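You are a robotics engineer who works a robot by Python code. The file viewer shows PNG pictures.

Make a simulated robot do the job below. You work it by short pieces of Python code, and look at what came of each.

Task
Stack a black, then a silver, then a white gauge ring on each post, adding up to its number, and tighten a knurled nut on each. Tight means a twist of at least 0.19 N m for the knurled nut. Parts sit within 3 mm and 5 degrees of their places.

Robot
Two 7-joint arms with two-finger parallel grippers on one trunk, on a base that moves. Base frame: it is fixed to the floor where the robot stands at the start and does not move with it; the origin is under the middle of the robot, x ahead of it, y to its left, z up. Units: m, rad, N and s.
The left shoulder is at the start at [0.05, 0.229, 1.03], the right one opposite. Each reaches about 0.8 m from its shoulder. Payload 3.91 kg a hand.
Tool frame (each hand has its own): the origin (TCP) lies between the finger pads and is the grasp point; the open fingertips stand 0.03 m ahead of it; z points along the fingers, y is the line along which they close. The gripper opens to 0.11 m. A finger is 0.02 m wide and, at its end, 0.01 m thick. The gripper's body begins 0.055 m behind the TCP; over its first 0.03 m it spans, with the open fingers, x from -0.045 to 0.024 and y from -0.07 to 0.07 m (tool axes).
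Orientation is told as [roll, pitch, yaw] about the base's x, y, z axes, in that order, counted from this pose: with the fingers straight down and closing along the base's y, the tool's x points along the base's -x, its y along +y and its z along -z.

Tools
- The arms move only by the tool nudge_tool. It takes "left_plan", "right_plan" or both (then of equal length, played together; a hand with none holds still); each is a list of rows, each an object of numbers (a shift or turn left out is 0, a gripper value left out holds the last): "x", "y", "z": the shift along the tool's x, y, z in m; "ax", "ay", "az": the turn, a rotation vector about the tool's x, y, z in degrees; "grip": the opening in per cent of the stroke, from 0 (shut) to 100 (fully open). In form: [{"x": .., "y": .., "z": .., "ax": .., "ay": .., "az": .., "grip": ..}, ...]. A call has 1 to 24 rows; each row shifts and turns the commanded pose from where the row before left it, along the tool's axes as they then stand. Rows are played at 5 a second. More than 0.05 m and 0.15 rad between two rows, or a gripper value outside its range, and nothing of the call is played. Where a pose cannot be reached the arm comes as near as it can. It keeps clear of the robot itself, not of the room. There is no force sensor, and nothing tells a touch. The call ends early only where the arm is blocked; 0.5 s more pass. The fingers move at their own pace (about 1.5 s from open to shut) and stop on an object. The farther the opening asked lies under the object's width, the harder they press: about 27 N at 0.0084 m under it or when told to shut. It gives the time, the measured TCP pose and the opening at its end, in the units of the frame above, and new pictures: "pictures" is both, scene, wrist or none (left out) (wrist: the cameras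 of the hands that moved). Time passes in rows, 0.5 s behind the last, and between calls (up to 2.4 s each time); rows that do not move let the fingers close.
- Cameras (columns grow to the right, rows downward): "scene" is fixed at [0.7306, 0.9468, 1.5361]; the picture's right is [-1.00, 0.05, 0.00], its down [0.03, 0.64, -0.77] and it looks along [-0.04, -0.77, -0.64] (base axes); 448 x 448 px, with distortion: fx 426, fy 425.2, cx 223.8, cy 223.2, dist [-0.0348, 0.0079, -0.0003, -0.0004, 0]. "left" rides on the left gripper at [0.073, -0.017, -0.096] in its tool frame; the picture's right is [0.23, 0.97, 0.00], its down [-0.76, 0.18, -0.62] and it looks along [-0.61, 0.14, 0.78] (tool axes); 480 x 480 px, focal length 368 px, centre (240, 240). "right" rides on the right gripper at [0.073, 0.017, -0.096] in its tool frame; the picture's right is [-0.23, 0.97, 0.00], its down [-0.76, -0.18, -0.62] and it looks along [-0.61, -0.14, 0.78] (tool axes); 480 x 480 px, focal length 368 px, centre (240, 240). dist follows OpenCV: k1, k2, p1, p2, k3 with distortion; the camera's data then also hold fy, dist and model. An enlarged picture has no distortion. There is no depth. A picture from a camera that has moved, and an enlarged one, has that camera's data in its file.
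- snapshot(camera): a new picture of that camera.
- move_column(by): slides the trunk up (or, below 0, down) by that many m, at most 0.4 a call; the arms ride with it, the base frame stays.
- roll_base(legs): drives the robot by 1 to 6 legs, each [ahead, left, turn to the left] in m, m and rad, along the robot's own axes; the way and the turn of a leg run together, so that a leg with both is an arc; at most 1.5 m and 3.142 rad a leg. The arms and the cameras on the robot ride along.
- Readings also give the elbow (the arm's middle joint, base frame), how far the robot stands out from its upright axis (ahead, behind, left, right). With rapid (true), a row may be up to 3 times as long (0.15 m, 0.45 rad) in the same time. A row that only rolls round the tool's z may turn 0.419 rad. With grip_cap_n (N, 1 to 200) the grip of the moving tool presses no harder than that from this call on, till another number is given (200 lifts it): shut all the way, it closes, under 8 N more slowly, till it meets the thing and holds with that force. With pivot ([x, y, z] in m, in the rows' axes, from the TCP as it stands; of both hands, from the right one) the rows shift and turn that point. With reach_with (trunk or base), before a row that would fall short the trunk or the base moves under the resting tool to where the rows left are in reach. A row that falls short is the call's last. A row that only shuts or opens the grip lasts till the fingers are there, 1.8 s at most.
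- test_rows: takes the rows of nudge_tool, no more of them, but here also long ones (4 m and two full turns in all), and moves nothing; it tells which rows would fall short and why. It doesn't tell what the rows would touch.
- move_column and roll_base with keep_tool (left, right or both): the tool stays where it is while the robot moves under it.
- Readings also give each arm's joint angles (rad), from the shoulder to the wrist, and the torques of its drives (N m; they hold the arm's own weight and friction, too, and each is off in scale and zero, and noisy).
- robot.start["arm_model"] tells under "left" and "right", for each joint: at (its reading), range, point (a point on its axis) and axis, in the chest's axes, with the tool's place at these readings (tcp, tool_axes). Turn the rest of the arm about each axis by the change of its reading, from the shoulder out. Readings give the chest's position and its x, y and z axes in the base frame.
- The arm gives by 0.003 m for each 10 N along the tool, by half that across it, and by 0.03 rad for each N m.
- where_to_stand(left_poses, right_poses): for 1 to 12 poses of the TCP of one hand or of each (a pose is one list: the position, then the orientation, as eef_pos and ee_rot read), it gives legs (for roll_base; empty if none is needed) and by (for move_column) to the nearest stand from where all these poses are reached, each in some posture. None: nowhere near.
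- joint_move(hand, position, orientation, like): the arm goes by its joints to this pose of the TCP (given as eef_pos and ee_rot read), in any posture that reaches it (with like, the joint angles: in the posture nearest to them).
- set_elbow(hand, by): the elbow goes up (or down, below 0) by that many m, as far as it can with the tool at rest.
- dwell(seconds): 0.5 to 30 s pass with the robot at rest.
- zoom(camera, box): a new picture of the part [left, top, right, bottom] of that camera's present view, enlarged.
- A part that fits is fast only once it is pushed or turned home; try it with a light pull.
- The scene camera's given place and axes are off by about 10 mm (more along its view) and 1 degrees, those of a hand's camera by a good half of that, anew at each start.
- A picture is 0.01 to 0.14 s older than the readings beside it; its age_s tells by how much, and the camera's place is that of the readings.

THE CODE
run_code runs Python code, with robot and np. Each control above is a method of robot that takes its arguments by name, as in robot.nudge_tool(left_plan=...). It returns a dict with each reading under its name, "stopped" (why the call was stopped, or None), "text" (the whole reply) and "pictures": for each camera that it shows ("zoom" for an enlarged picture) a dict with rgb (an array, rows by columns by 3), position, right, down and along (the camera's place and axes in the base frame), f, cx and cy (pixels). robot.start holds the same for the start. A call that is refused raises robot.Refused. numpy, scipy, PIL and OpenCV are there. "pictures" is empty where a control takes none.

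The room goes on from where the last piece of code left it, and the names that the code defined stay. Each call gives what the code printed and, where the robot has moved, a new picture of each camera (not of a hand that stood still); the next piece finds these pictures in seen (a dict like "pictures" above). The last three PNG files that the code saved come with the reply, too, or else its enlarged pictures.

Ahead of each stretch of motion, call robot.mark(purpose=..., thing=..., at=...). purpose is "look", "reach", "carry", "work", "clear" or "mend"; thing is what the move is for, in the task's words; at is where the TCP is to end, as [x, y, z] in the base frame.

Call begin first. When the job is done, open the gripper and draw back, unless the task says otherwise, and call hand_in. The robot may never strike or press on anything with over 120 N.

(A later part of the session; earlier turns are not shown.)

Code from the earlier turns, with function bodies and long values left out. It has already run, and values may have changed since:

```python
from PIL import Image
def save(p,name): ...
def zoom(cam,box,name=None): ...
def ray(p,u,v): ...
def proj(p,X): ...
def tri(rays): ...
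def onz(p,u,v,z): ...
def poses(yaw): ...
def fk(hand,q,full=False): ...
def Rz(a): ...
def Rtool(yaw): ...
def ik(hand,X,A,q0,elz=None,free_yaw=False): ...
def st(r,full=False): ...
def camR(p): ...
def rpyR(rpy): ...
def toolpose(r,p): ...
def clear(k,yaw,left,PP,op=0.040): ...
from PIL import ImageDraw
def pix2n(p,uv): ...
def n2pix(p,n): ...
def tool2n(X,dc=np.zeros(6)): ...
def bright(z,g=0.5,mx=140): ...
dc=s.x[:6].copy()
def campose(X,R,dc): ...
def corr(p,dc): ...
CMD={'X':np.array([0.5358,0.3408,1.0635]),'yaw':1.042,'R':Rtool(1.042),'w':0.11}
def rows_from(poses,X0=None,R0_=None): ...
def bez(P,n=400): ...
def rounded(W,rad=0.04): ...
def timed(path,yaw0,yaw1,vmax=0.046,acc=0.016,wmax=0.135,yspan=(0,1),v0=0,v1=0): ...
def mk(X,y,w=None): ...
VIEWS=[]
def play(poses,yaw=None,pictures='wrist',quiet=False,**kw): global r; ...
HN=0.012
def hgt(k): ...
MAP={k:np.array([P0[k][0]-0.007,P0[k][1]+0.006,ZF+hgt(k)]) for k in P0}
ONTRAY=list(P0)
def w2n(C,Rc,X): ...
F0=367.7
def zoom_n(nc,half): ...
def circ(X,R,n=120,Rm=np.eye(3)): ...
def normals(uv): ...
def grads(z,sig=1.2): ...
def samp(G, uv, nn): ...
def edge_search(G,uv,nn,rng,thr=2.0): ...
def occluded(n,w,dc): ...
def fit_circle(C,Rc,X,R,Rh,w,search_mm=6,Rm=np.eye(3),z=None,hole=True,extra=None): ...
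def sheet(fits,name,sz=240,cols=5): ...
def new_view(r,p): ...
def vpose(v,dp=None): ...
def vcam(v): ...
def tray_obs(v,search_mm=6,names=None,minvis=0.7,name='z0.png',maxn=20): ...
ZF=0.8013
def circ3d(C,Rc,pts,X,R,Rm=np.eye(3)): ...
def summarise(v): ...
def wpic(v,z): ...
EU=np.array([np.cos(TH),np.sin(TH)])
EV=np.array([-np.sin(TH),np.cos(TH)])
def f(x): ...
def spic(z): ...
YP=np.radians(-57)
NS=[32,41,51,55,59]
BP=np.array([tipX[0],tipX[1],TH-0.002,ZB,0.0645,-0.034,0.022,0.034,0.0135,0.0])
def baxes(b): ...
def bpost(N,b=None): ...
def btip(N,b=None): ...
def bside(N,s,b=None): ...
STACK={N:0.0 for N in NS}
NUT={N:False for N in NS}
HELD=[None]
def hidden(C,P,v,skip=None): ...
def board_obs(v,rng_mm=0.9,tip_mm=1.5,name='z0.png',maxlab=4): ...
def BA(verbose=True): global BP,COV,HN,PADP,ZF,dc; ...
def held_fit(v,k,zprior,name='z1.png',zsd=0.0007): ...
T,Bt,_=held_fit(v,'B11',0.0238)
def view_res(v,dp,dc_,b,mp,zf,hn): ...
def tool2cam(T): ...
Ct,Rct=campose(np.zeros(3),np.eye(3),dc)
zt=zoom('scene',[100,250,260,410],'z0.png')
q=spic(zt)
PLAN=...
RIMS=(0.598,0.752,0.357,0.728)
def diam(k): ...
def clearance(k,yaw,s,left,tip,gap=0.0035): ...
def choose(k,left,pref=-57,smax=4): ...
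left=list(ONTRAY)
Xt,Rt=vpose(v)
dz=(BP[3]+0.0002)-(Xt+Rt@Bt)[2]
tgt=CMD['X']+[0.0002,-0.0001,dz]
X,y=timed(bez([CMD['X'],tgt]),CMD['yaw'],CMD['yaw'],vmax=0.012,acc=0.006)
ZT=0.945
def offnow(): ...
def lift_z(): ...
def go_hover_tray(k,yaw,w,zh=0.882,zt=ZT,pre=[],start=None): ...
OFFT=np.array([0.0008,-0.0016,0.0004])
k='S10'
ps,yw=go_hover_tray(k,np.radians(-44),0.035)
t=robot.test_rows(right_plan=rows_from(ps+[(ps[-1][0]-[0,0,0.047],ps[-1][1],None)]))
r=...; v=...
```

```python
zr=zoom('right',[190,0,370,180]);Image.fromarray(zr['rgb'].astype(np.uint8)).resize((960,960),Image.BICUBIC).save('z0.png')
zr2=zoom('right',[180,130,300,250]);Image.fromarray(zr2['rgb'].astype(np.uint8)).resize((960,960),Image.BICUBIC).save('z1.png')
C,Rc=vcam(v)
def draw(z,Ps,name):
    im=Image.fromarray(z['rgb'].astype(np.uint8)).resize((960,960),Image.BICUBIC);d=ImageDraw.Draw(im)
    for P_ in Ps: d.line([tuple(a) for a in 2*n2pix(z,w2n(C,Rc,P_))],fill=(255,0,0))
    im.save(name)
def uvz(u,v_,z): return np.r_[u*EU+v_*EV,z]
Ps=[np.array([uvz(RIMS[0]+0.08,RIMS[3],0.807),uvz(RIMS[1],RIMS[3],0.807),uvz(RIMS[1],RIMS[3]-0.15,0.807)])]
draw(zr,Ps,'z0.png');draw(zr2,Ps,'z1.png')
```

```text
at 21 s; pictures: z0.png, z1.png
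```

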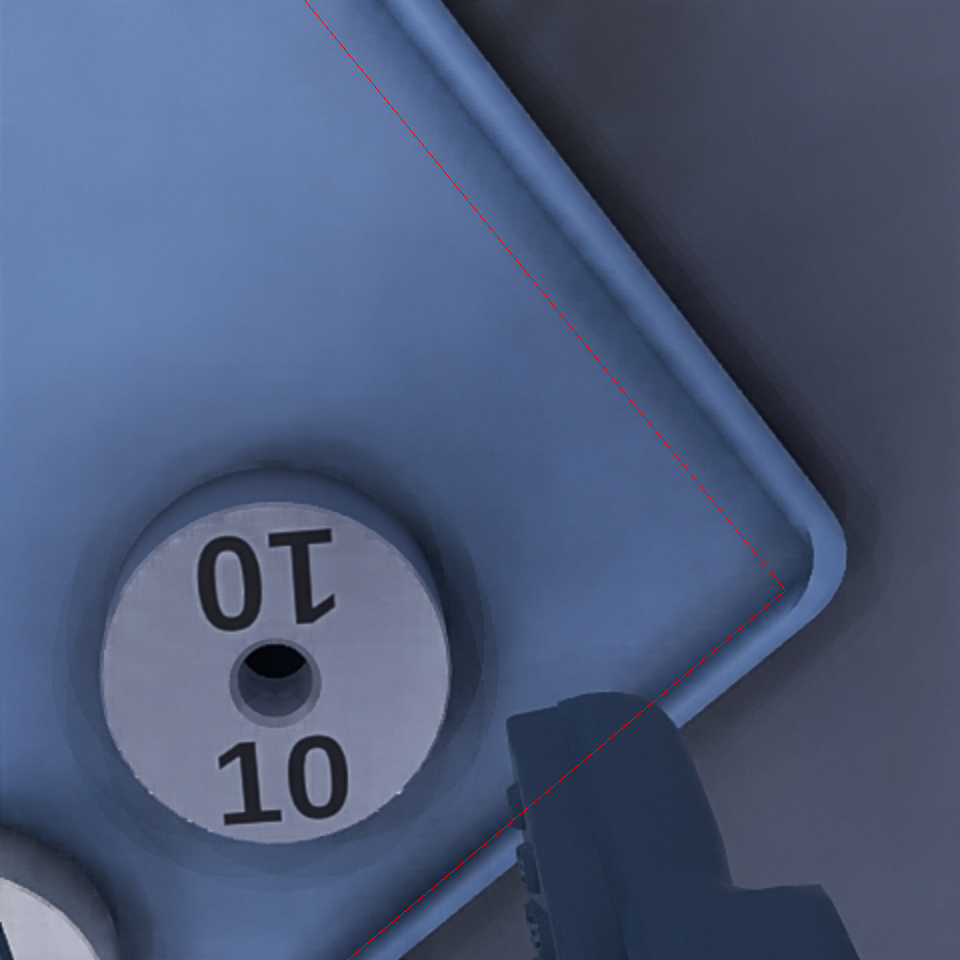

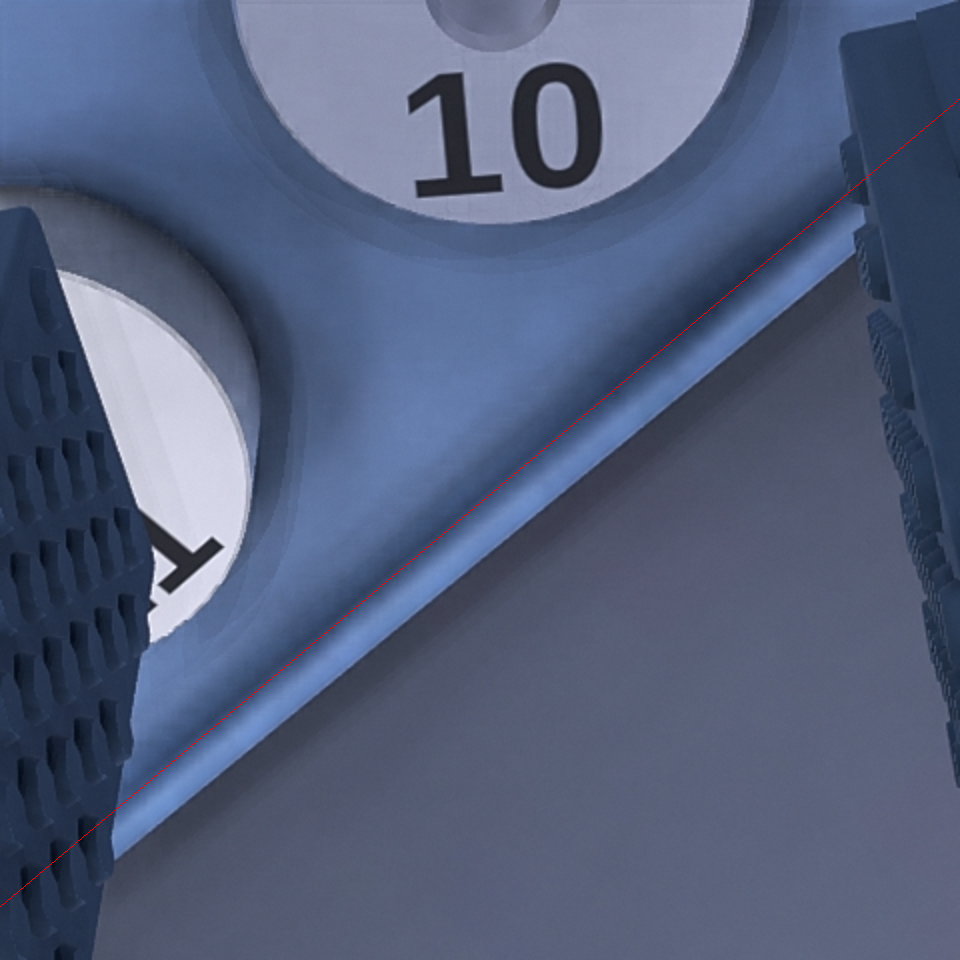

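```python
RIMS=(0.598,0.7535,0.357,0.7333)
print([(yw,s,round(clearance('S10',np.radians(yw),s/1000,ONTRAY,0.003,0.0025)*1000,1)) for yw in(-40,-44,-48) for s in(0,-1,-2,-3)])
GR={}
def grasp(k,yaw,s,tip,w=None,wclose=None,**kw):
    global OFFT
    OFFT=offnow();g=np.r_[MAP[k][:2],ZF+tip+0.03]-Rtool(yaw)[:,0]*s
    tgt=g-OFFT
    X,y=timed(bez([CMD['X'],np.r_[tgt[:2],CMD['X'][2]-0.012],tgt]),CMD['yaw'],yaw,acc=0.010,vmax=0.02,yspan=(0,0.5))
    ps=mk(X,y,w);ps+=[(ps[-1][0],ps[-1][1],diam(k)-0.011 if wclose is None else wclose)]
    r=play(ps,y[-1],**kw);v=new_view(r,r['pictures']['right']);ONTRAY.remove(k)
    HELD[0]=(k,np.array([s,0,0.03+tip-hgt(k)]));GR[k]=0.03+tip-hgt(k)
    return held_fit(v,k,GR[k])
T,Bt,_=grasp('S10',np.radians(-44),-0.002,0.003)
```

```text
[(-40, 0, np.float64(-0.2)), (-40, -1, np.float64(0.6)), (-40, -2, np.float64(1.4)), (-40, -3, np.float64(2.3)), (-44, 0, np.float64(1.1)), (-44, -1, np.float64(2.0)), (-44, -2, np.float64(2.9)), (-44, -3, np.float64(3.8)), (-48, 0, np.float64(0.7)), (-48, -1, np.float64(1.5)), (-48, -2, np.float64(2.3)), (-48, -3, np.float64(3.1))]
t 22.6 stopped None pos [0.8581, 0.5198, 0.8368] rot [-0.001, 0.003, -0.773] w 0.0188
  q [1.52, 0.436, -1.468, 0.99, -1.651, 1.611, -0.78] tq [17.3, -1.19, 4.95, 0.54, 0.24, 0.04, 0.01] elb [0.8407, 0.2232, 1.0153] base [0.3766, 0.0999, 1.042] chest [0.3758, 0.1023, 1.0266]
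  cmd [0.8561 0.5222 0.8346] eef-cmd mm [ 2.  -2.4  2.2] cam-cmd [ 1.2 -1.9 -1.3] rot mrad [ 0.6  1.2 -5. ]
Traceback (most recent call last):
  File "code33", line 13, in <module>
    T,Bt,_=grasp('S10',np.radians(-44),-0.002,0.003)
           ~~~~~^^^^^^^^^^^^^^^^^^^^^^^^^^^^^^^^^^^^
  File "code33", line 12, in grasp
    return held_fit(v,k,GR[k])
  File "code26", line 6, in held_fit
    z=f0['z'];T=C+(f0['X']-C)*(zprior-C[2])/(f0['X'][2]-C[2]);x=np.r_[T,0,0];G=grads(z,1.0);px=0.135/z['f']
      ~~^^^^^
TypeError: 'NoneType' object is not subscriptable
at 23 s; pictures: scene, right, 124_zoom.png
```

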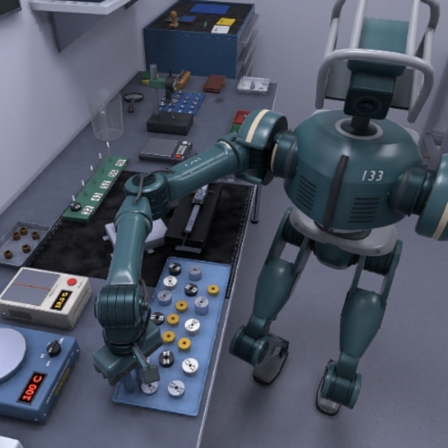

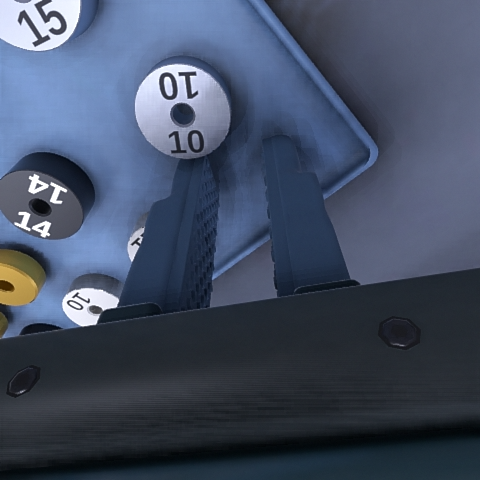

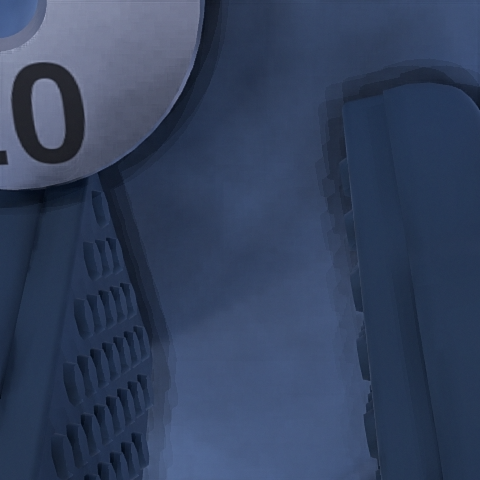

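```python
v=VIEWS[-1];HELD[0]=None;ONTRAY.append('S10');C,Rc=vcam(v)
for vv in VIEWS[:-1]:
    vv['obs']=[(('S10old' if k=='S10' else k),a,b) for k,a,b in vv['obs']]
    if 'pt' in vv: vv['pt']=[(('S10old' if k=='S10' else k),a,b) for k,a,b in vv['pt']]
def hgt(k): return HN if k[0]=='N' else int(k[1:3])/1000
MAP['S10old']=MAP['S10'].copy()
MAP['S10']=onz(wpic(v,r['pictures']['right']),183,112,ZF+0.01);print(MAP['S10'],MAP['S10old'])
fits=tray_obs(v,4,minvis=0.5);Xt,Rt=vpose(v);print('ring in tool',((dict(fits)['S10']['X']-Xt)@Rt*1000).round(1))
zs=zoom('scene',[105,345,180,420]);Image.fromarray(bright(zs,0.8,230)).resize((896,896),Image.BICUBIC).save('z1.png')
zs=zoom('right',[120,45,280,205]);Image.fromarray(bright(zs,0.7,230)).resize((960,960),Image.BICUBIC).save('z2.png')
print(rows_from([(CMD['X'],CMD['R'],0.019)]))
```

```text
[0.82988841 0.53065734 0.81307257] [0.85808509 0.51921346 0.81307257]
S10 90 0.045 [0.8305 0.5292 0.812 ] [ 0.6 -1.4 -1.1]
B14 86 0.027 [0.8024 0.472  0.8155] [-0.2 -2.1 -1.6]
N4 56 0.026 [0.8019 0.4323 0.8226] [1.6 9.3 7. ]
ring in tool [ 25.8 -12.4  23.1]
[{'x': 0.0, 'y': 0.0, 'z': 0.0, 'ax': 0.0, 'ay': 0.0, 'az': 0.0, 'grip': 17.272727272727273}]
at 23 s; pictures: z0.png, z1.png, z2.png
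```

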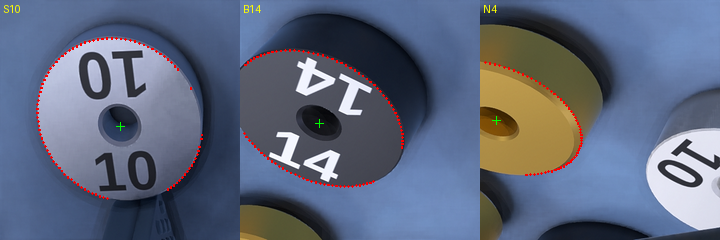

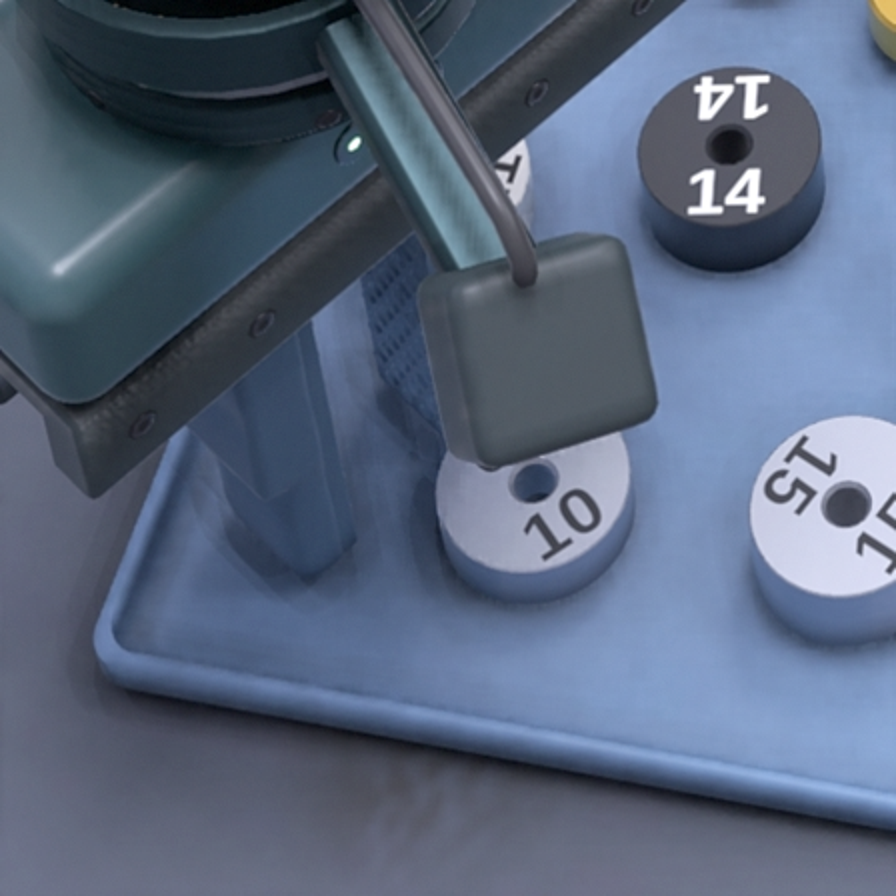

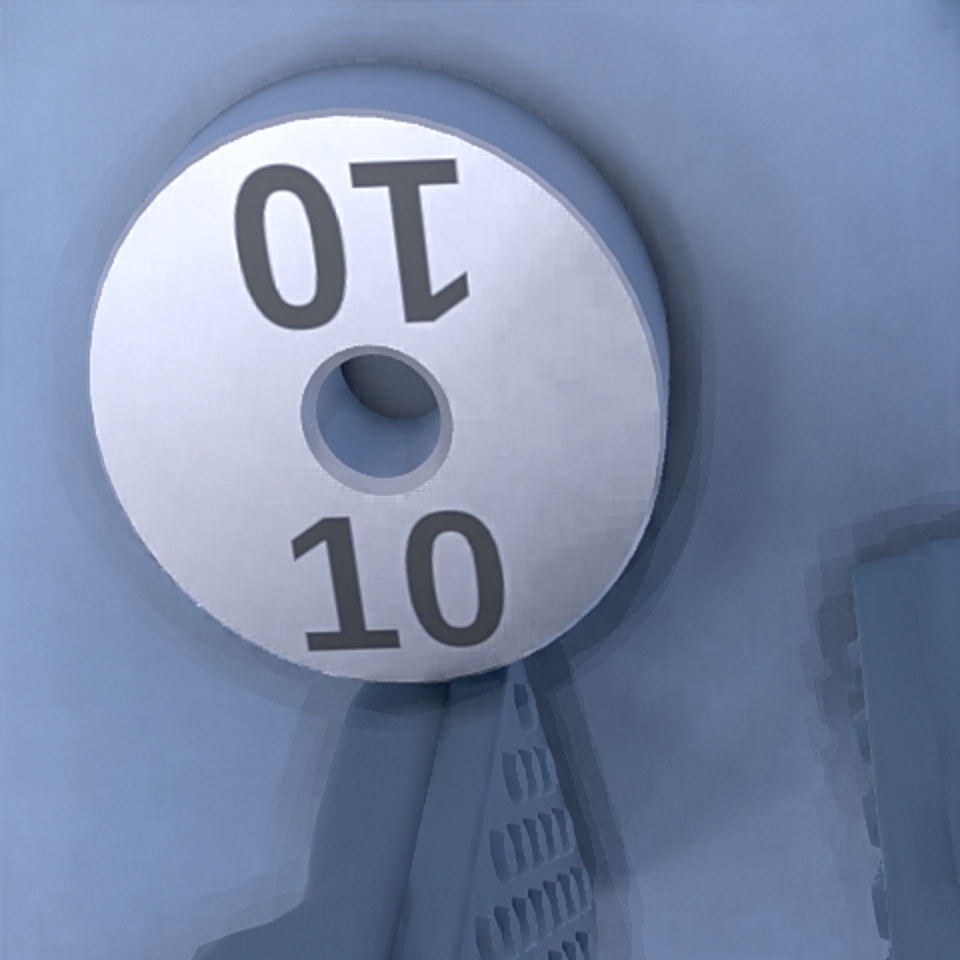

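```python
v['obs']=[];MAP['S10']=np.array([0.8301,0.5299,ZF+0.01])
print([(yw,round(clearance('S10',np.radians(yw),0,ONTRAY,0.003,0.005)*1000,1)) for yw in range(-80,30,6)])
k='S10';yaw=np.radians(-50)
robot.mark(purpose='mend',thing='silver gauge ring 10',at=[float(MAP[k][0]),float(MAP[k][1]),0.8365])
tgt=np.r_[MAP[k][:2]-OFFT[:2],0.868]
X,y=timed(rounded([CMD['X'],CMD['X']+[0.0007,-0.0007,0.036],tgt],0.016),CMD['yaw'],yaw,acc=0.010,vmax=0.02,yspan=(0.4,1))
ws=[0.040 if x[2]>0.853 else None for x in X];print(X.round(4),ws)
r=play(mk(X,y,ws),y[-1]);v=new_view(r,r['pictures']['right']);fits=tray_obs(v,3,minvis=0.55);BA();print(offnow())
```

```text
[(-80, np.float64(3.0)), (-74, np.float64(3.7)), (-68, np.float64(5.3)), (-62, np.float64(5.8)), (-56, np.float64(4.1)), (-50, np.float64(2.8)), (-44, np.float64(1.9)), (-38, np.float64(1.2)), (-32, np.float64(1.0)), (-26, np.float64(1.1)), (-20, np.float64(1.5)), (-14, np.float64(2.3)), (-8, np.float64(1.9)), (-2, np.float64(1.3)), (4, np.float64(1.0)), (10, np.float64(1.1)), (16, np.float64(1.5)), (22, np.float64(2.3)), (28, np.float64(3.4))]
[[0.8562 0.5221 0.8396]
 [0.8565 0.5218 0.854 ]
 [0.8477 0.5249 0.8689]
 [0.8342 0.5298 0.8684]
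 [0.8295 0.5315 0.868 ]] [None, 0.04, 0.04, 0.04, 0.04]
t 24.0 stopped None pos [0.8298, 0.5311, 0.8684] rot [-0.001, -0.001, -0.873] w 0.04
  q [1.574, 0.389, -1.452, 1.0, -1.634, 1.672, -0.62] tq [17.04, -1.05, 5.07, 0.39, 0.22, -0.03, -0.03] elb [0.8324, 0.2324, 1.0303] base [0.3766, 0.0999, 1.042] chest [0.3758, 0.1023, 1.0266]
  cmd [0.8295 0.5315 0.868 ] eef-cmd mm [ 0.3 -0.4  0.4] cam-cmd [0.1 0.5 0.9] rot mrad [-1.1 -0.6 -0.6]
S15 120 0.021 [0.7795 0.5389 0.8152] [-0.5  0.6 -2.9]
S10 110 0.039 [0.8289 0.5312 0.8122] [-1.2  1.3 -0.9]
W17 100 0.022 [0.7554 0.4957 0.8198] [-1.1  1.4 -0.3]
W11 117 0.023 [0.8491 0.4773 0.8134] [-1.2  1.2 -0.7]
N5 117 0.023 [0.7671 0.4427 0.8159] [-0.8  1.7  0.3]
chi2 51.3 n 247 dc [-10.38  -2.26   3.49  -3.23   2.49 -10.17] sd [0.28 0.19 0.39 1.01 1.3  1.08] ZF 0.8028 0.0005 HN 0.0128
 BP [1076.07   -4.71 -221.38  814.89   64.16  -34.11   22.09   34.13   12.06   -0.07] sd [0.27 0.37 1.17 0.78 0.25 0.15 0.09 0.13 0.32 0.11] last dp [ 0.68 -0.71  0.39 -0.11 -0.09  0.08]
[ 0.00083777 -0.00066407  0.00103596]
at 24 s; pictures: scene, right, z0.png
```

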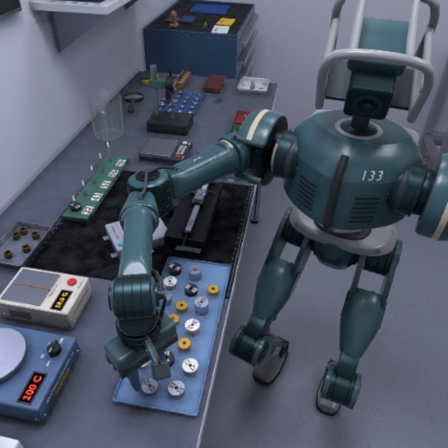

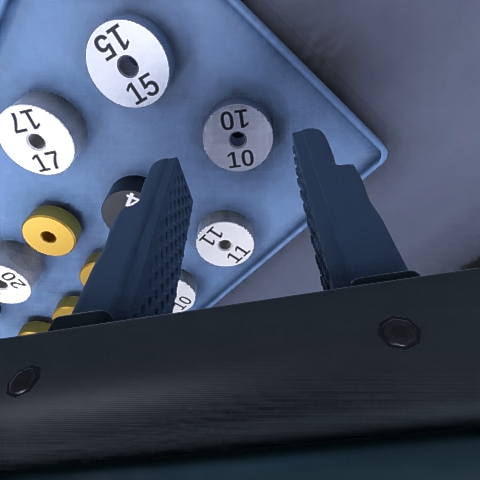

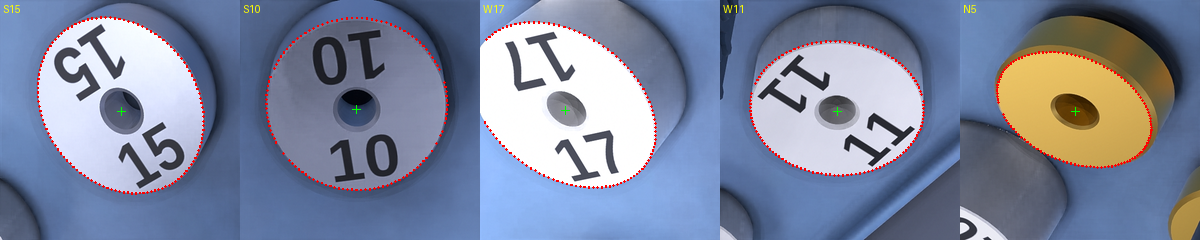

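```python
def descend_open(k,yaw,s,tip,w=None):
    global OFFT
    OFFT=offnow();g=np.r_[MAP[k][:2],ZF+tip+0.03]-Rtool(yaw)[:,0]*s;tgt=g-OFFT
    X,y=timed(bez([CMD['X'],np.r_[tgt[:2],CMD['X'][2]-0.008],tgt]),CMD['yaw'],yaw,acc=0.007,vmax=0.015,yspan=(0,0.6))
    return mk(X,y,w),y[-1]
ps,yw=descend_open('S10',np.radians(-61),0,0.003)
r=play(ps,yw);v=new_view(r,r['pictures']['right']);fits=tray_obs(v,3,minvis=0.55);BA();print(offnow())
Xt,Rt=vpose(v);print('ring in tool',((MAP['S10']-Xt)@Rt*1000).round(1))
```

```text
t 25.3 stopped None pos [0.8304, 0.5299, 0.8352] rot [-0.002, -0.003, -1.066] w 0.04
  q [1.518, 0.396, -1.466, 1.014, -1.656, 1.618, -0.422] tq [17.21, -0.29, 4.91, 0.97, 0.19, -0.03, -0.01] elb [0.8328, 0.2293, 1.0093] base [0.3766, 0.0999, 1.042] chest [0.3758, 0.1024, 1.0266]
  cmd [0.8287 0.5312 0.8348] eef-cmd mm [ 1.7 -1.3  0.4] cam-cmd [-0.1 -1.6  0.3] rot mrad [-2.1  1.  -2.2]
S15 120 0.017 [0.78   0.5373 0.8158] [-0.6 -1.6 -1.9]
S10 113 0.033 [0.8296 0.5297 0.8124] [ 0.  -0.8 -0.4]
W17 73 0.033 [0.7561 0.4942 0.8197] [ 0.  -0.5 -0. ]
W11 65 0.023 [0.8498 0.4759 0.8135] [-0.1 -0.7 -0.2]
N5 62 0.024 [0.7678 0.4414 0.8163] [0.  0.1 0.7]
chi2 55.8 n 268 dc [-10.37  -2.24   3.42  -3.06   2.3  -10.14] sd [0.27 0.18 0.39 0.96 1.25 1.04] ZF 0.8028 0.0004 HN 0.0141
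 BP [1076.05   -4.68 -221.52  814.94   64.15  -34.12   22.09   34.13   12.06   -0.07] sd [0.27 0.37 1.13 0.78 0.25 0.14 0.09 0.13 0.32 0.11] last dp [ 0.01  0.35  0.1  -0.01  0.    0.13]
[ 0.00077489 -0.00108408  0.00045819]
ring in tool [ 0.2  0.1 22.4]
at 25 s; pictures: scene, right, z0.png
```

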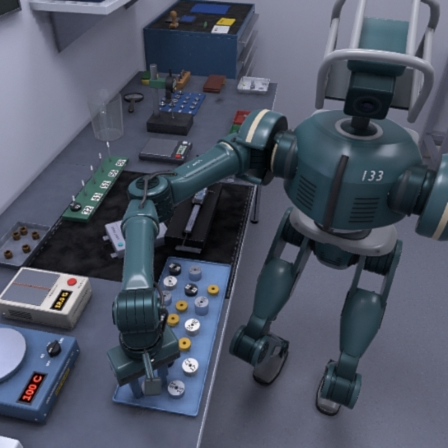

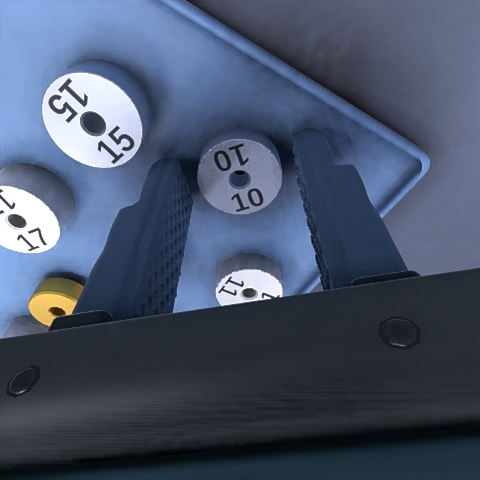

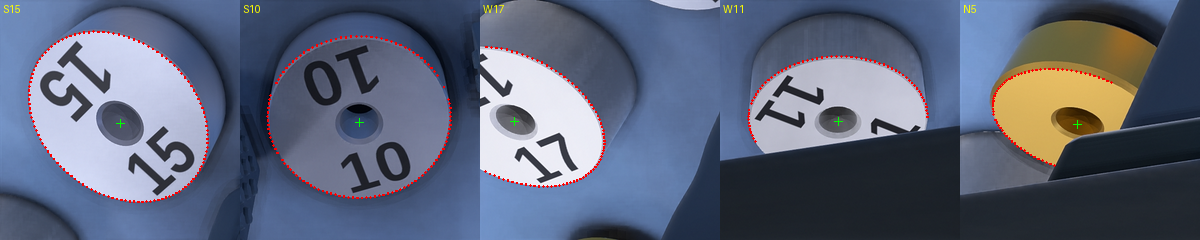

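```python
def close_on(k,ztop,cap=15,pre=[],yaw=None):
    last=pre[-1] if pre else (CMD['X'],CMD['R'],None)
    r=play(pre+[(last[0],last[1],diam(k)-0.011)],yaw,grip_cap_n=cap);v=new_view(r,r['pictures']['right'])
    if abs(r['right_gripper_width']-diam(k))>0.003: print('GRASP FAILED');return None
    ONTRAY.remove(k);GR[k]=ztop;HELD[0]=(k,np.array([0,0,ztop]))
    return held_fit(v,k,ztop)
res=close_on('S10',0.0224)
```

```text
t 26.3 stopped None pos [0.8304, 0.5298, 0.8352] rot [-0.001, -0.003, -1.066] w 0.0293
  q [1.518, 0.396, -1.466, 1.014, -1.656, 1.618, -0.422] tq [17.41, -0.76, 5.04, 0.59, 0.22, 0.06, 0.0] elb [0.8342, 0.2297, 1.0135] base [0.3766, 0.0999, 1.042] chest [0.3758, 0.1023, 1.0266]
  cmd [0.8287 0.5312 0.8348] eef-cmd mm [ 1.7 -1.4  0.4] cam-cmd [-0.1 -1.6  0.3] rot mrad [-2.   0.9 -2.1]
held S10 top [ 0.08  0.06 21.8 ] bottom [ 0.1   0.06 31.8 ] tilt mrad [-0.3  2.5] n [46, 44, 41, 120] med [0.003, 0.001, 0.005, -0.007]
at 26 s; pictures: scene, right, z1.png
```

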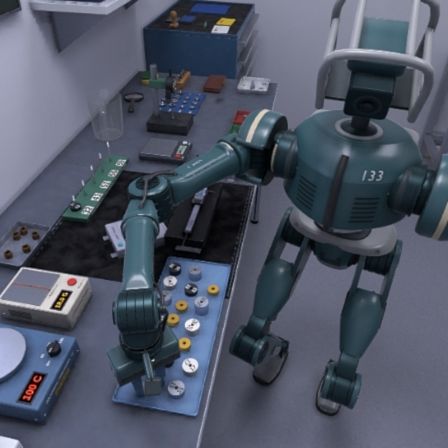

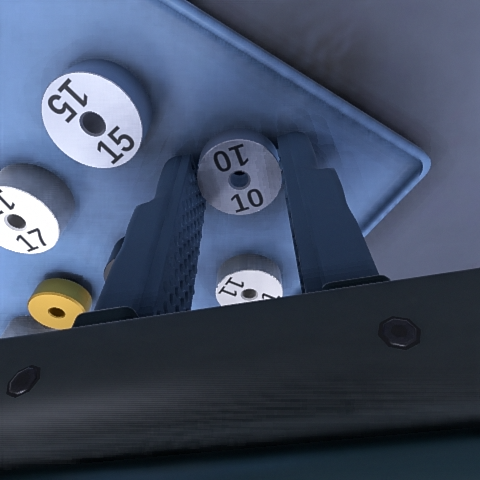

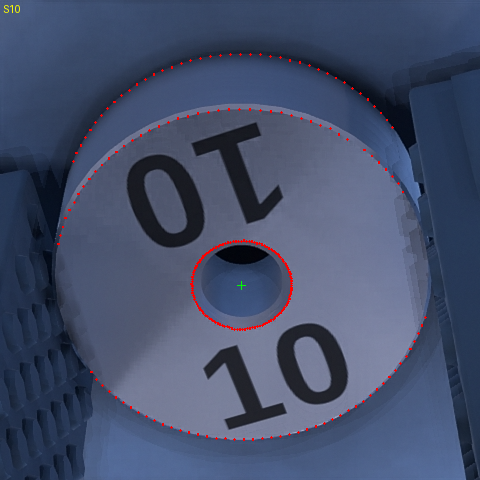

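```python
OFFP=np.array([0.0001,-0.002,0.0002]);HB={}
def carry(N,k,Bt,yaw=None,above=0.010):
    yaw=YP if yaw is None else yaw
    tgt=btip(N)+[0,0,above]-Rtool(yaw)@Bt-OFFP
    others=max(btip(M)[2]+(0.012 if NUT[M] else 0) for M in NS if M<=N)
    zt=max(ZT,tgt[2]+0.03);X0=CMD['X']
    path=rounded([X0,np.r_[X0[:2],max(ZT,0.905+Bt[2])],np.r_[tgt[:2],zt],tgt],[0.065,zt-tgt[2]-0.003])
    X,y=timed(path,CMD['yaw'],yaw,yspan=(0.1,0.9),vmax=0.049,acc=0.018)
    return play(mk(X,y),y[-1])
def align(N,k):
    v=new_view(r,r['pictures']['right']);board_obs(v,1.5,2,name=None);BA(False);f1=board_obs(v,0.9,1.2,name=None);BA()
    T,Bt,ff=held_fit(v,k,GR[k],name=None);sheet([(k,ff)]+f1,'z0.png')
    Xt,Rt=vpose(v);e=Xt+Rt@Bt-btip(N);print('bottom - tip',(e*1000).round(2),'off',(offnow()*1000).round(2),'nlab',len(v['lab']))
    return e,T,Bt
T,Bt,_=res
robot.mark(purpose='carry',thing='silver gauge ring 10',at=[float(a) for a in bpost(32)+[0,0,0.011+Bt[2]]])
r=carry(32,'S10',Bt);e,T,Bt=align(32,'S10')
```

```text
t 30.3 stopped None pos [1.0755, -0.0065, 0.9013] rot [-0.002, 0.001, -1.002] w 0.0293
  q [1.63, 1.813, -1.415, 1.457, -1.609, 1.782, -1.459] tq [3.06, -2.02, 6.14, 0.69, 0.28, 0.09, 0.05] elb [0.8369, -0.1743, 1.031] base [0.3766, 0.0999, 1.042] chest [0.377, 0.1015, 1.0298]
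  cmd [ 1.076  -0.0028  0.9006] eef-cmd mm [-0.5 -3.7  0.7] cam-cmd [-0.9 -2.9  0.1] rot mrad [-2.1  1.2 -7.6]
chi2 58.5 n 302 dc [-10.37  -2.29   3.4   -2.95   2.63  -9.95] sd [0.27 0.17 0.39 0.88 1.2  1.01] ZF 0.8028 0.0004 HN 0.0141
 BP [1075.99   -4.74 -221.46  815.02   64.16  -34.11   22.1    34.14   12.09   -0.07] sd [0.25 0.35 1.11 0.78 0.25 0.14 0.09 0.13 0.32 0.11] last dp [ 0.18  0.21 -0.45  0.38 -0.21 -0.  ]
held S10 top [ 0.12  0.05 21.75] bottom [ 0.18  0.06 31.75] tilt mrad [-1.3  5.4] n [43, 43, 41, 119] med [-0.005, 0.003, 0.003, -0.002]
bottom - tip [-0.6 -1.   9.7] off [-0.5  -3.07 -0.05] nlab 28
at 30 s; pictures: scene, right, z0.png
```

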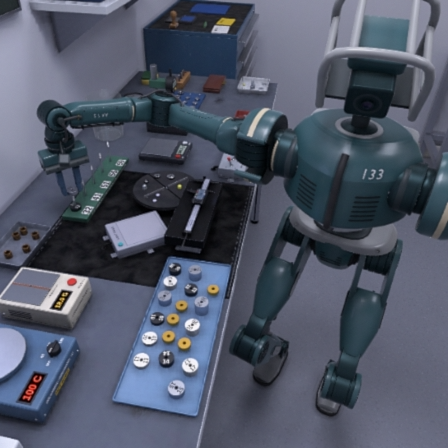

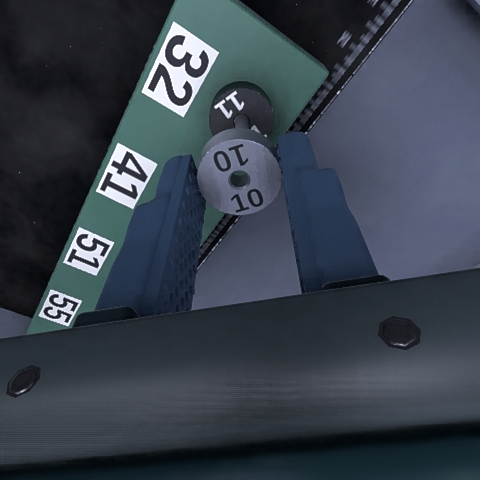

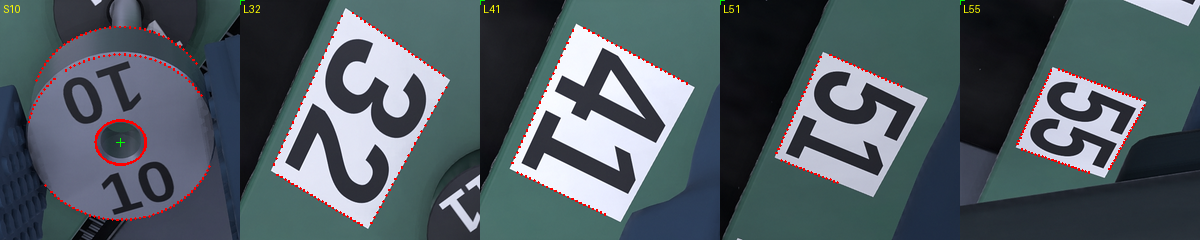

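```python
def insert_rows(N,k,e,gapw=0.040):
    X0=CMD['X'];xy=X0[:2]-e[:2];seat=e[2]+btip(N)[2]-(BP[3]+STACK[N]+0.0001)
    d1=e[2]+0.003;n1=int(np.ceil(d1/0.0042));Xs=[np.r_[xy,X0[2]-d1*(i+1)/n1] for i in range(n1)]
    X,_=timed(bez([Xs[-1],np.r_[xy,X0[2]-seat]]),0,0,vmax=0.016,acc=0.006,v0=0.004)
    Xs+=list(X);ps=mk(Xs,[CMD['yaw']]*len(Xs))
    return ps+[(ps[-1][0],ps[-1][1],gapw)]
def check_stack(N,k):
    v=new_view(r,r['pictures']['right']);HELD[0]=None;STACK[N]+=hgt(k)
    board_obs(v,1.5,2,name=None);BA(False);f1=board_obs(v,0.9,1.2,name=None);BA()
    C,Rc=vcam(v);top=bpost(N)+[0,0,STACK[N]];f_=fit_circle(C,Rc,top,0.01485,0.00395,v['w'],2,hole=False)
    d=f_['X']-C;print('top ring - expected',((C+d*(top[2]-C[2])/d[2]-top)*1000).round(2),'by size',((f_['X']-top)*1000).round(1),'n',f_['n'])
    sheet([(k,f_)]+f1,'z0.png')
OFFP=offnow()
ps=insert_rows(32,'S10',e);print(len(ps));r=play(ps);check_stack(32,'S10')
```

```text
9
t 32.6 stopped None pos [1.0765, -0.0017, 0.8578] rot [-0.003, -0.002, -0.994] w 0.0404
  q [1.574, 1.826, -1.515, 1.475, -1.58, 1.634, -1.457] tq [3.6, -0.43, 6.19, 0.02, 0.23, 0.09, -0.01] elb [0.8314, -0.1787, 1.0286] base [0.3766, 0.1, 1.042] chest [0.377, 0.1016, 1.0298]
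  cmd [ 1.0766 -0.0018  0.8579] eef-cmd mm [-0.1  0.1 -0.1] cam-cmd [-0.4 -0.9 -0.6] rot mrad [-4.9  1.4 -0.6]
chi2 62.2 n 328 dc [-10.35  -2.31   3.4   -3.02   2.77  -9.85] sd [0.26 0.17 0.38 0.84 1.17 1.  ] ZF 0.8028 0.0004 HN 0.0141
 BP [1076.07   -4.59 -221.46  815.14   64.12  -34.11   22.09   34.12   12.04   -0.06] sd [0.23 0.34 1.1  0.73 0.24 0.14 0.09 0.13 0.3  0.1 ] last dp [-0.32 -0.66 -0.16  0.08 -0.2   0.04]
top ring - expected [-0.06  0.58  0.  ] by size [-0.2  0.9  0.6] n 97
at 33 s; pictures: scene, right, z0.png
```

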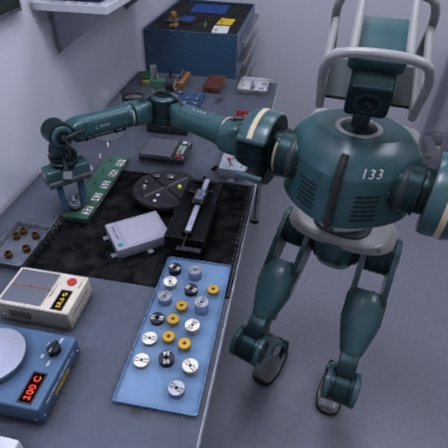

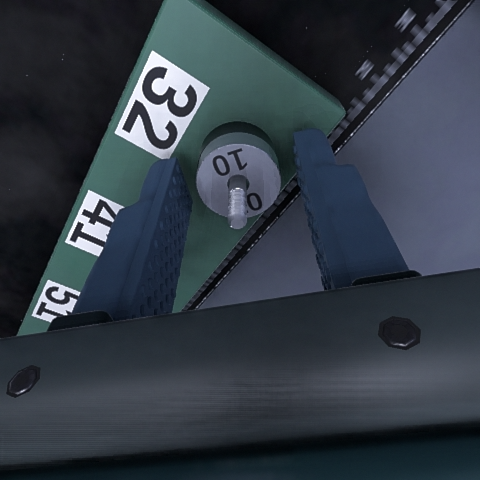

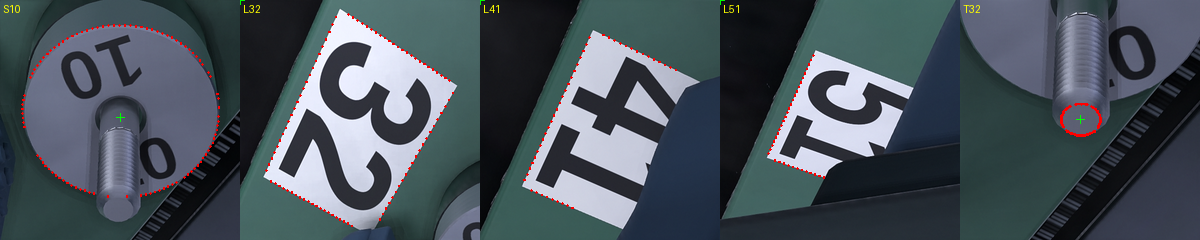

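```python
def timed2(path,yaw0,yaw1,vmax=0.049,acc=0.018,dec=0.009,wmax=0.135,yspan=(0,1)):
    s=np.r_[0,np.cumsum(np.linalg.norm(np.diff(path,axis=0),axis=1))];L=s[-1]
    span=max(yspan[1]-yspan[0],1e-6)*L
    if abs(yaw1-yaw0)>1e-6: vmax=min(vmax,wmax*span/abs(yaw1-yaw0))
    ss=np.linspace(0,L,900);v=np.minimum(vmax,np.minimum(np.sqrt(2*acc*ss+1e-7),np.sqrt(2*dec*(L-ss)+1e-7)))
    tt=np.r_[0,np.cumsum(np.diff(ss)*2/(v[1:]+v[:-1]))];n=max(1,int(np.ceil(tt[-1])))
    si=np.interp(np.arange(1,n+1)/n*tt[-1],tt,ss)
    X=np.array([np.interp(si,s,path[:,k]) for k in range(3)]).T
    return X,yaw0+(yaw1-yaw0)*np.clip((si/L-yspan[0])/max(yspan[1]-yspan[0],1e-6),0,1)
def choose(k,left,pref=-57,gap=0.0045):
    h=hgt(k);best=None
    for tip in ([0.003] if h<0.0135 else [0.003,0.007] if h<0.0195 else [max(0.007,h-0.014)]):
        for yw in range(-110,40,2):
            m=clearance(k,np.radians(yw),0,left,tip,gap)
            sc_=min(m*1000,6)-0.012*abs(yw-pref)-(0.8 if tip==0.007 and h<0.0175 else 0)
            if best is None or sc_>best[0]: best=(sc_,yw,tip,m)
    return best[1:]
def go_hover_tray(k,yaw,w,tip):
    X0=CMD['X'];near=max(hgt(j) for j in ONTRAY if np.linalg.norm(MAP[j][:2]-MAP[k][:2])<0.085)
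    tgt=np.r_[MAP[k][:2]-OFFT[:2],ZF+near+0.03+0.018]
    zclear=max(btip(N)[2]+(0.004 if NUT[N] else 0) for N in NS if np.linalg.norm(bpost(N)[:2]-X0[:2])<0.03)+0.034
    zt=max(ZT-0.005,zclear+0.03)
    path=rounded([X0,np.r_[X0[:2],zt],np.r_[tgt[:2],ZT-0.005],tgt],[zt-zclear,0.06])
    X,y=timed2(path,CMD['yaw'],yaw,yspan=(0.15,0.9))
    return mk(X,y,[None]*4+[w]*(len(X)-4)),y[-1]
def carry(N,k,Bt,yaw=None,above=0.010):
    yaw=YP if yaw is None else yaw
    tgt=btip(N)+[0,0,above]-Rtool(yaw)@Bt-OFFP
    zt=max(ZT,tgt[2]+0.04);X0=CMD['X']
    path=rounded([X0,np.r_[X0[:2],max(ZT,0.905+Bt[2])],np.r_[tgt[:2],zt],tgt],[0.065,zt-tgt[2]-0.01])
    X,y=timed2(path,CMD['yaw'],yaw,yspan=(0.1,0.9),dec=0.008)
    return play(mk(X,y),y[-1])
NAME={'B':'black gauge ring ','S':'silver gauge ring ','W':'white gauge ring '}
def thing(k): return 'knurled nut' if k[0]=='N' else NAME[k[0]]+k[1:]
def fetch(k,pref=-57,cap=15):
    global r,res,OFFT
    yw,tip,m=choose(k,ONTRAY,pref);print(k,'yaw',yw,'tip',tip,'clear',round(m*1000,1));assert m>0.0025
    robot.mark(purpose='reach',thing=thing(k),at=[float(MAP[k][0]),float(MAP[k][1]),float(ZF+tip+0.03)])
    ps,yw=go_hover_tray(k,np.radians(yw),diam(k)+0.009,tip)
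    r=play(ps,yw);assert not r['stopped']
    v=new_view(r,r['pictures']['right']);tray_obs(v,3,minvis=0.6,name=None,maxn=5);BA(False);print(' hover off',(offnow()*1000).round(1),[o[0] for o in v['obs']])
    assert k in [o[0] for o in v['obs']]
    prev=OFFT.copy();cur=offnow();g=np.r_[MAP[k][:2],ZF+tip+0.03];tgt=g-(0.7*cur+0.3*prev)
    X,y=timed(bez([CMD['X'],np.r_[tgt[:2],CMD['X'][2]-0.008],tgt]),CMD['yaw'],yw,acc=0.007,vmax=0.015)
    r=play(mk(X,y),yw,quiet=True);assert not r['stopped']
    v=new_view(r,r['pictures']['right']);tray_obs(v,3,minvis=0.6,name=None,maxn=4);BA(False);OFFT=offnow()
    Xt,Rt=vpose(v);P_=(MAP[k]-Xt)@Rt;print(' part in tool',(P_*1000).round(1),'off',(OFFT*1000).round(1),'dp',(v['dp']*1000).round(1),'tq',r['right_joint torques'])
    assert k in [o[0] for o in v['obs']] and np.abs(P_[:2]).max()<0.002 and abs(P_[2]-(0.03+tip-hgt(k)))<0.002
    res=close_on(k,P_[2],cap);assert res is not None
    return res
OFFP=0.5*(OFFP+offnow());OFFD=offnow()
res=fetch('W11')
```

```text
W11 yaw -16 tip 0.003 clear 6.1
t 36.6 stopped None pos [0.8487, 0.4771, 0.8659] rot [-0.002, 0.001, -0.282] w 0.0392
  q [1.55, 0.599, -1.443, 1.271, -1.62, 1.677, -1.15] tq [15.73, -1.17, 5.67, 0.21, 0.18, -0.02, -0.04] elb [0.8724, 0.1785, 1.0249] base [0.3766, 0.0999, 1.042] chest [0.3745, 0.1011, 1.028]
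  cmd [0.8489 0.4771 0.865 ] eef-cmd mm [-0.2 -0.   0.9] cam-cmd [ 0.8 -0.7  0.8] rot mrad [-0.9 -0.6 -5.1]
 hover off [ 0.  -0.6  0.8] ['B14', 'W11', 'N4', 'W10', 'B10']
 part in tool [ 0.4 -0.7 22.5] off [ 1.  -0.3  1.2] dp [-0.   0.7  0.5 -0.2  0.2  0.1] tq [15.78, -0.42, 5.73, 0.83, 0.18, -0.01, 0.04]
t 38.8 stopped None pos [0.8511, 0.4759, 0.836] rot [-0.002, 0.001, -0.282] w 0.029
  q [1.501, 0.6, -1.459, 1.271, -1.644, 1.623, -1.155] tq [15.97, -0.21, 5.81, 0.79, 0.24, 0.03, 0.02] elb [0.8702, 0.1778, 1.0118] base [0.3766, 0.0999, 1.042] chest [0.3745, 0.1011, 1.028]
  cmd [0.8496 0.4772 0.8351] eef-cmd mm [ 1.5 -1.3  0.9] cam-cmd [ 0.5 -0.6  0.3] rot mrad [-1.   1.8 -4.5]
held W11 top [ 0.4   0.06 21.43] bottom [ 0.39  0.06 32.43] tilt mrad [ 0.  -0.6] n [44, 43, 41, 118] med [0.01, -0.001, 0.003, -0.007]
at 39 s; pictures: scene, right, z1.png
```

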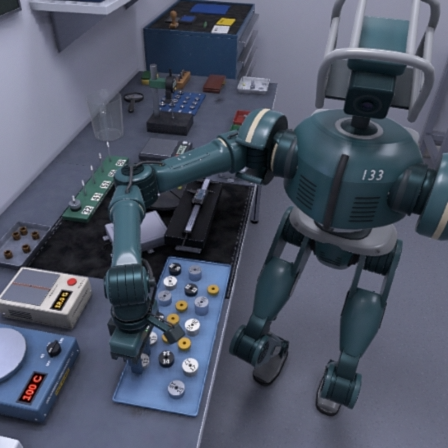

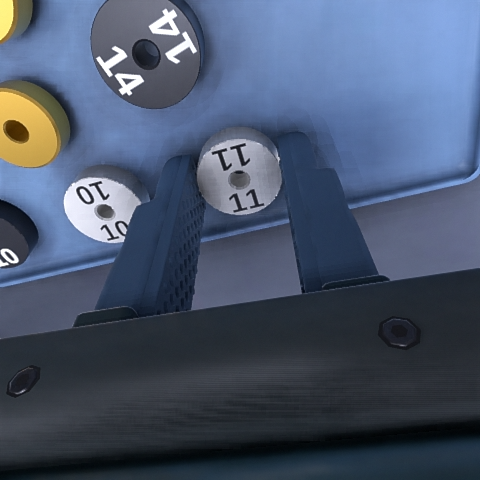

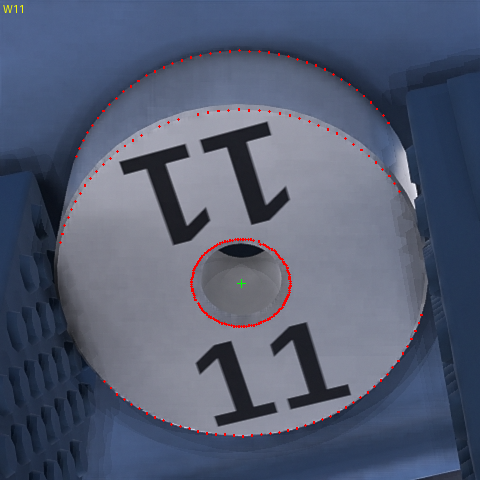

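```python
def bring(N,k):
    global r,e,T,Bt
    T,Bt,_=res
    robot.mark(purpose='carry',thing=thing(k),at=[float(a) for a in bpost(N)+[0,0,STACK[N]+Bt[2]]])
    r=carry(N,k,Bt);assert not r['stopped'];e,T,Bt=align(N,k)
bring(32,'W11');print(OFFD)
```

```text
t 42.9 stopped None pos [1.0754, -0.007, 0.9026] rot [0.0, 0.004, -1.0] w 0.0291
  q [1.573, 1.812, -1.363, 1.452, -1.595, 1.778, -1.463] tq [2.83, -0.44, 5.91, 0.56, 0.32, -0.03, 0.04] elb [0.8316, -0.174, 1.0338] base [0.3766, 0.0999, 1.042] chest [0.3756, 0.1014, 1.0269]
  cmd [ 1.0768 -0.0029  0.9019] eef-cmd mm [-1.4 -4.1  0.7] cam-cmd [-0.8 -2.6 -0.9] rot mrad [-2.9 -1.  -4.4]
chi2 89.5 n 400 dc [-10.34  -2.34   3.34  -2.83   2.94  -9.67] sd [0.24 0.15 0.37 0.74 1.05 0.96] ZF 0.8029 0.0004 HN 0.0143
 BP [1075.96   -4.67 -221.42  815.16   64.09  -34.1    22.07   34.1    12.04   -0.06] sd [0.22 0.33 1.06 0.73 0.23 0.13 0.08 0.13 0.3  0.1 ] last dp [ 0.49  0.72  0.41  0.41 -0.11 -0.32]
held W11 top [ 0.48  0.06 21.28] bottom [ 0.5   0.06 32.28] tilt mrad [-0.1  1.5] n [39, 42, 41, 110] med [0.01, -0.011, 0.007, -0.006]
bottom - tip [ 0.04 -0.48 10.75] off [-0.59 -2.65  0.29] nlab 30
[-0.00057409 -0.00104644 -0.00051732]
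at 43 s; pictures: scene, right, z0.png
```

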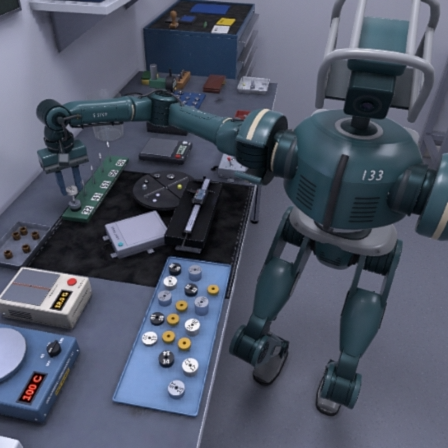

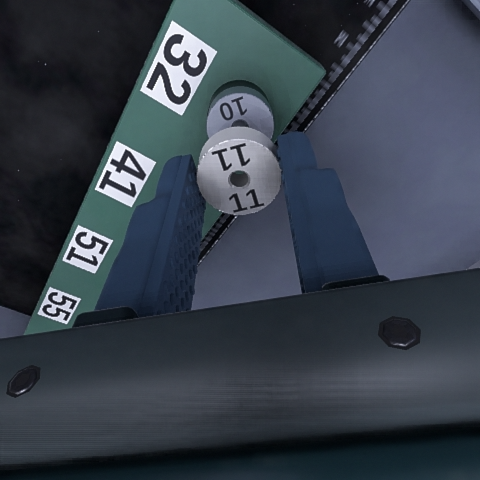

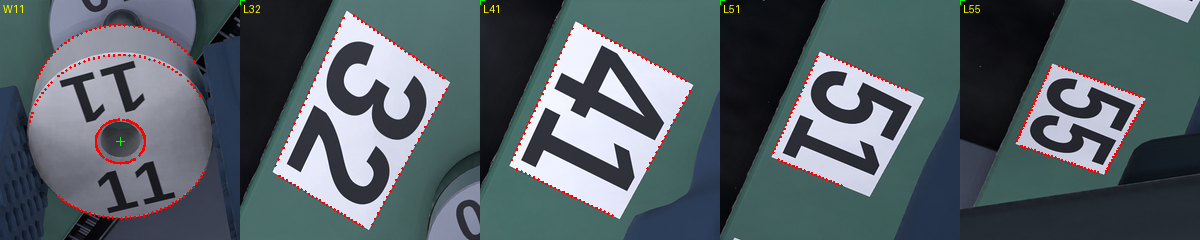

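```python
RELAX=[np.array([0,0.002,-0.0004])*0.8]
def put(N,k):
    global r,OFFP
    assert np.abs(e[:2]).max()<0.004
    oh=offnow();rel=np.mean(RELAX[-4:],0)
    ps=insert_rows(N,k,e+rel*[0.6,0.6,1]);r=play(ps);assert not r['stopped'];check_stack(N,k)
    RELAX.append(offnow()-oh);OFFP=oh+0.6*np.mean(RELAX[-4:],0);print('relax',(RELAX[-1]*1000).round(2))
put(32,'W11')
zs=zoom('scene',[45,170,120,245],'z1.png')
```

```text
t 44.9 stopped None pos [1.0749, -0.005, 0.8699] rot [-0.002, 0.004, -1.0] w 0.0404
  q [1.602, 1.827, -1.494, 1.47, -1.587, 1.677, -1.461] tq [2.92, -1.3, 6.28, 0.16, 0.24, 0.08, 0.0] elb [0.8312, -0.1776, 1.028] base [0.3766, 0.0999, 1.042] chest [0.3761, 0.0995, 1.0282]
  cmd [ 1.0767 -0.0033  0.8686] eef-cmd mm [-1.8 -1.7  1.3] cam-cmd [-1.1 -2.3 -0.6] rot mrad [-1.   0.9 -4.5]
chi2 91.1 n 426 dc [-10.34  -2.34   3.34  -2.86   2.94  -9.67] sd [0.24 0.15 0.37 0.72 1.03 0.95] ZF 0.8029 0.0004 HN 0.0143
 BP [1075.87   -4.66 -221.4   815.26   64.07  -34.08   22.07   34.09   12.02   -0.05] sd [0.21 0.32 1.06 0.71 0.23 0.13 0.08 0.12 0.29 0.1 ] last dp [ 0.43  0.03 -0.26 -0.01 -0.02 -0.08]
top ring - expected [-0.35 -0.01  0.  ] by size [-0.5  0.4  0.9] n 108
relax [-0.46  0.68 -0.19]
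at 45 s; pictures: scene, right, z0.png, z1.png
```

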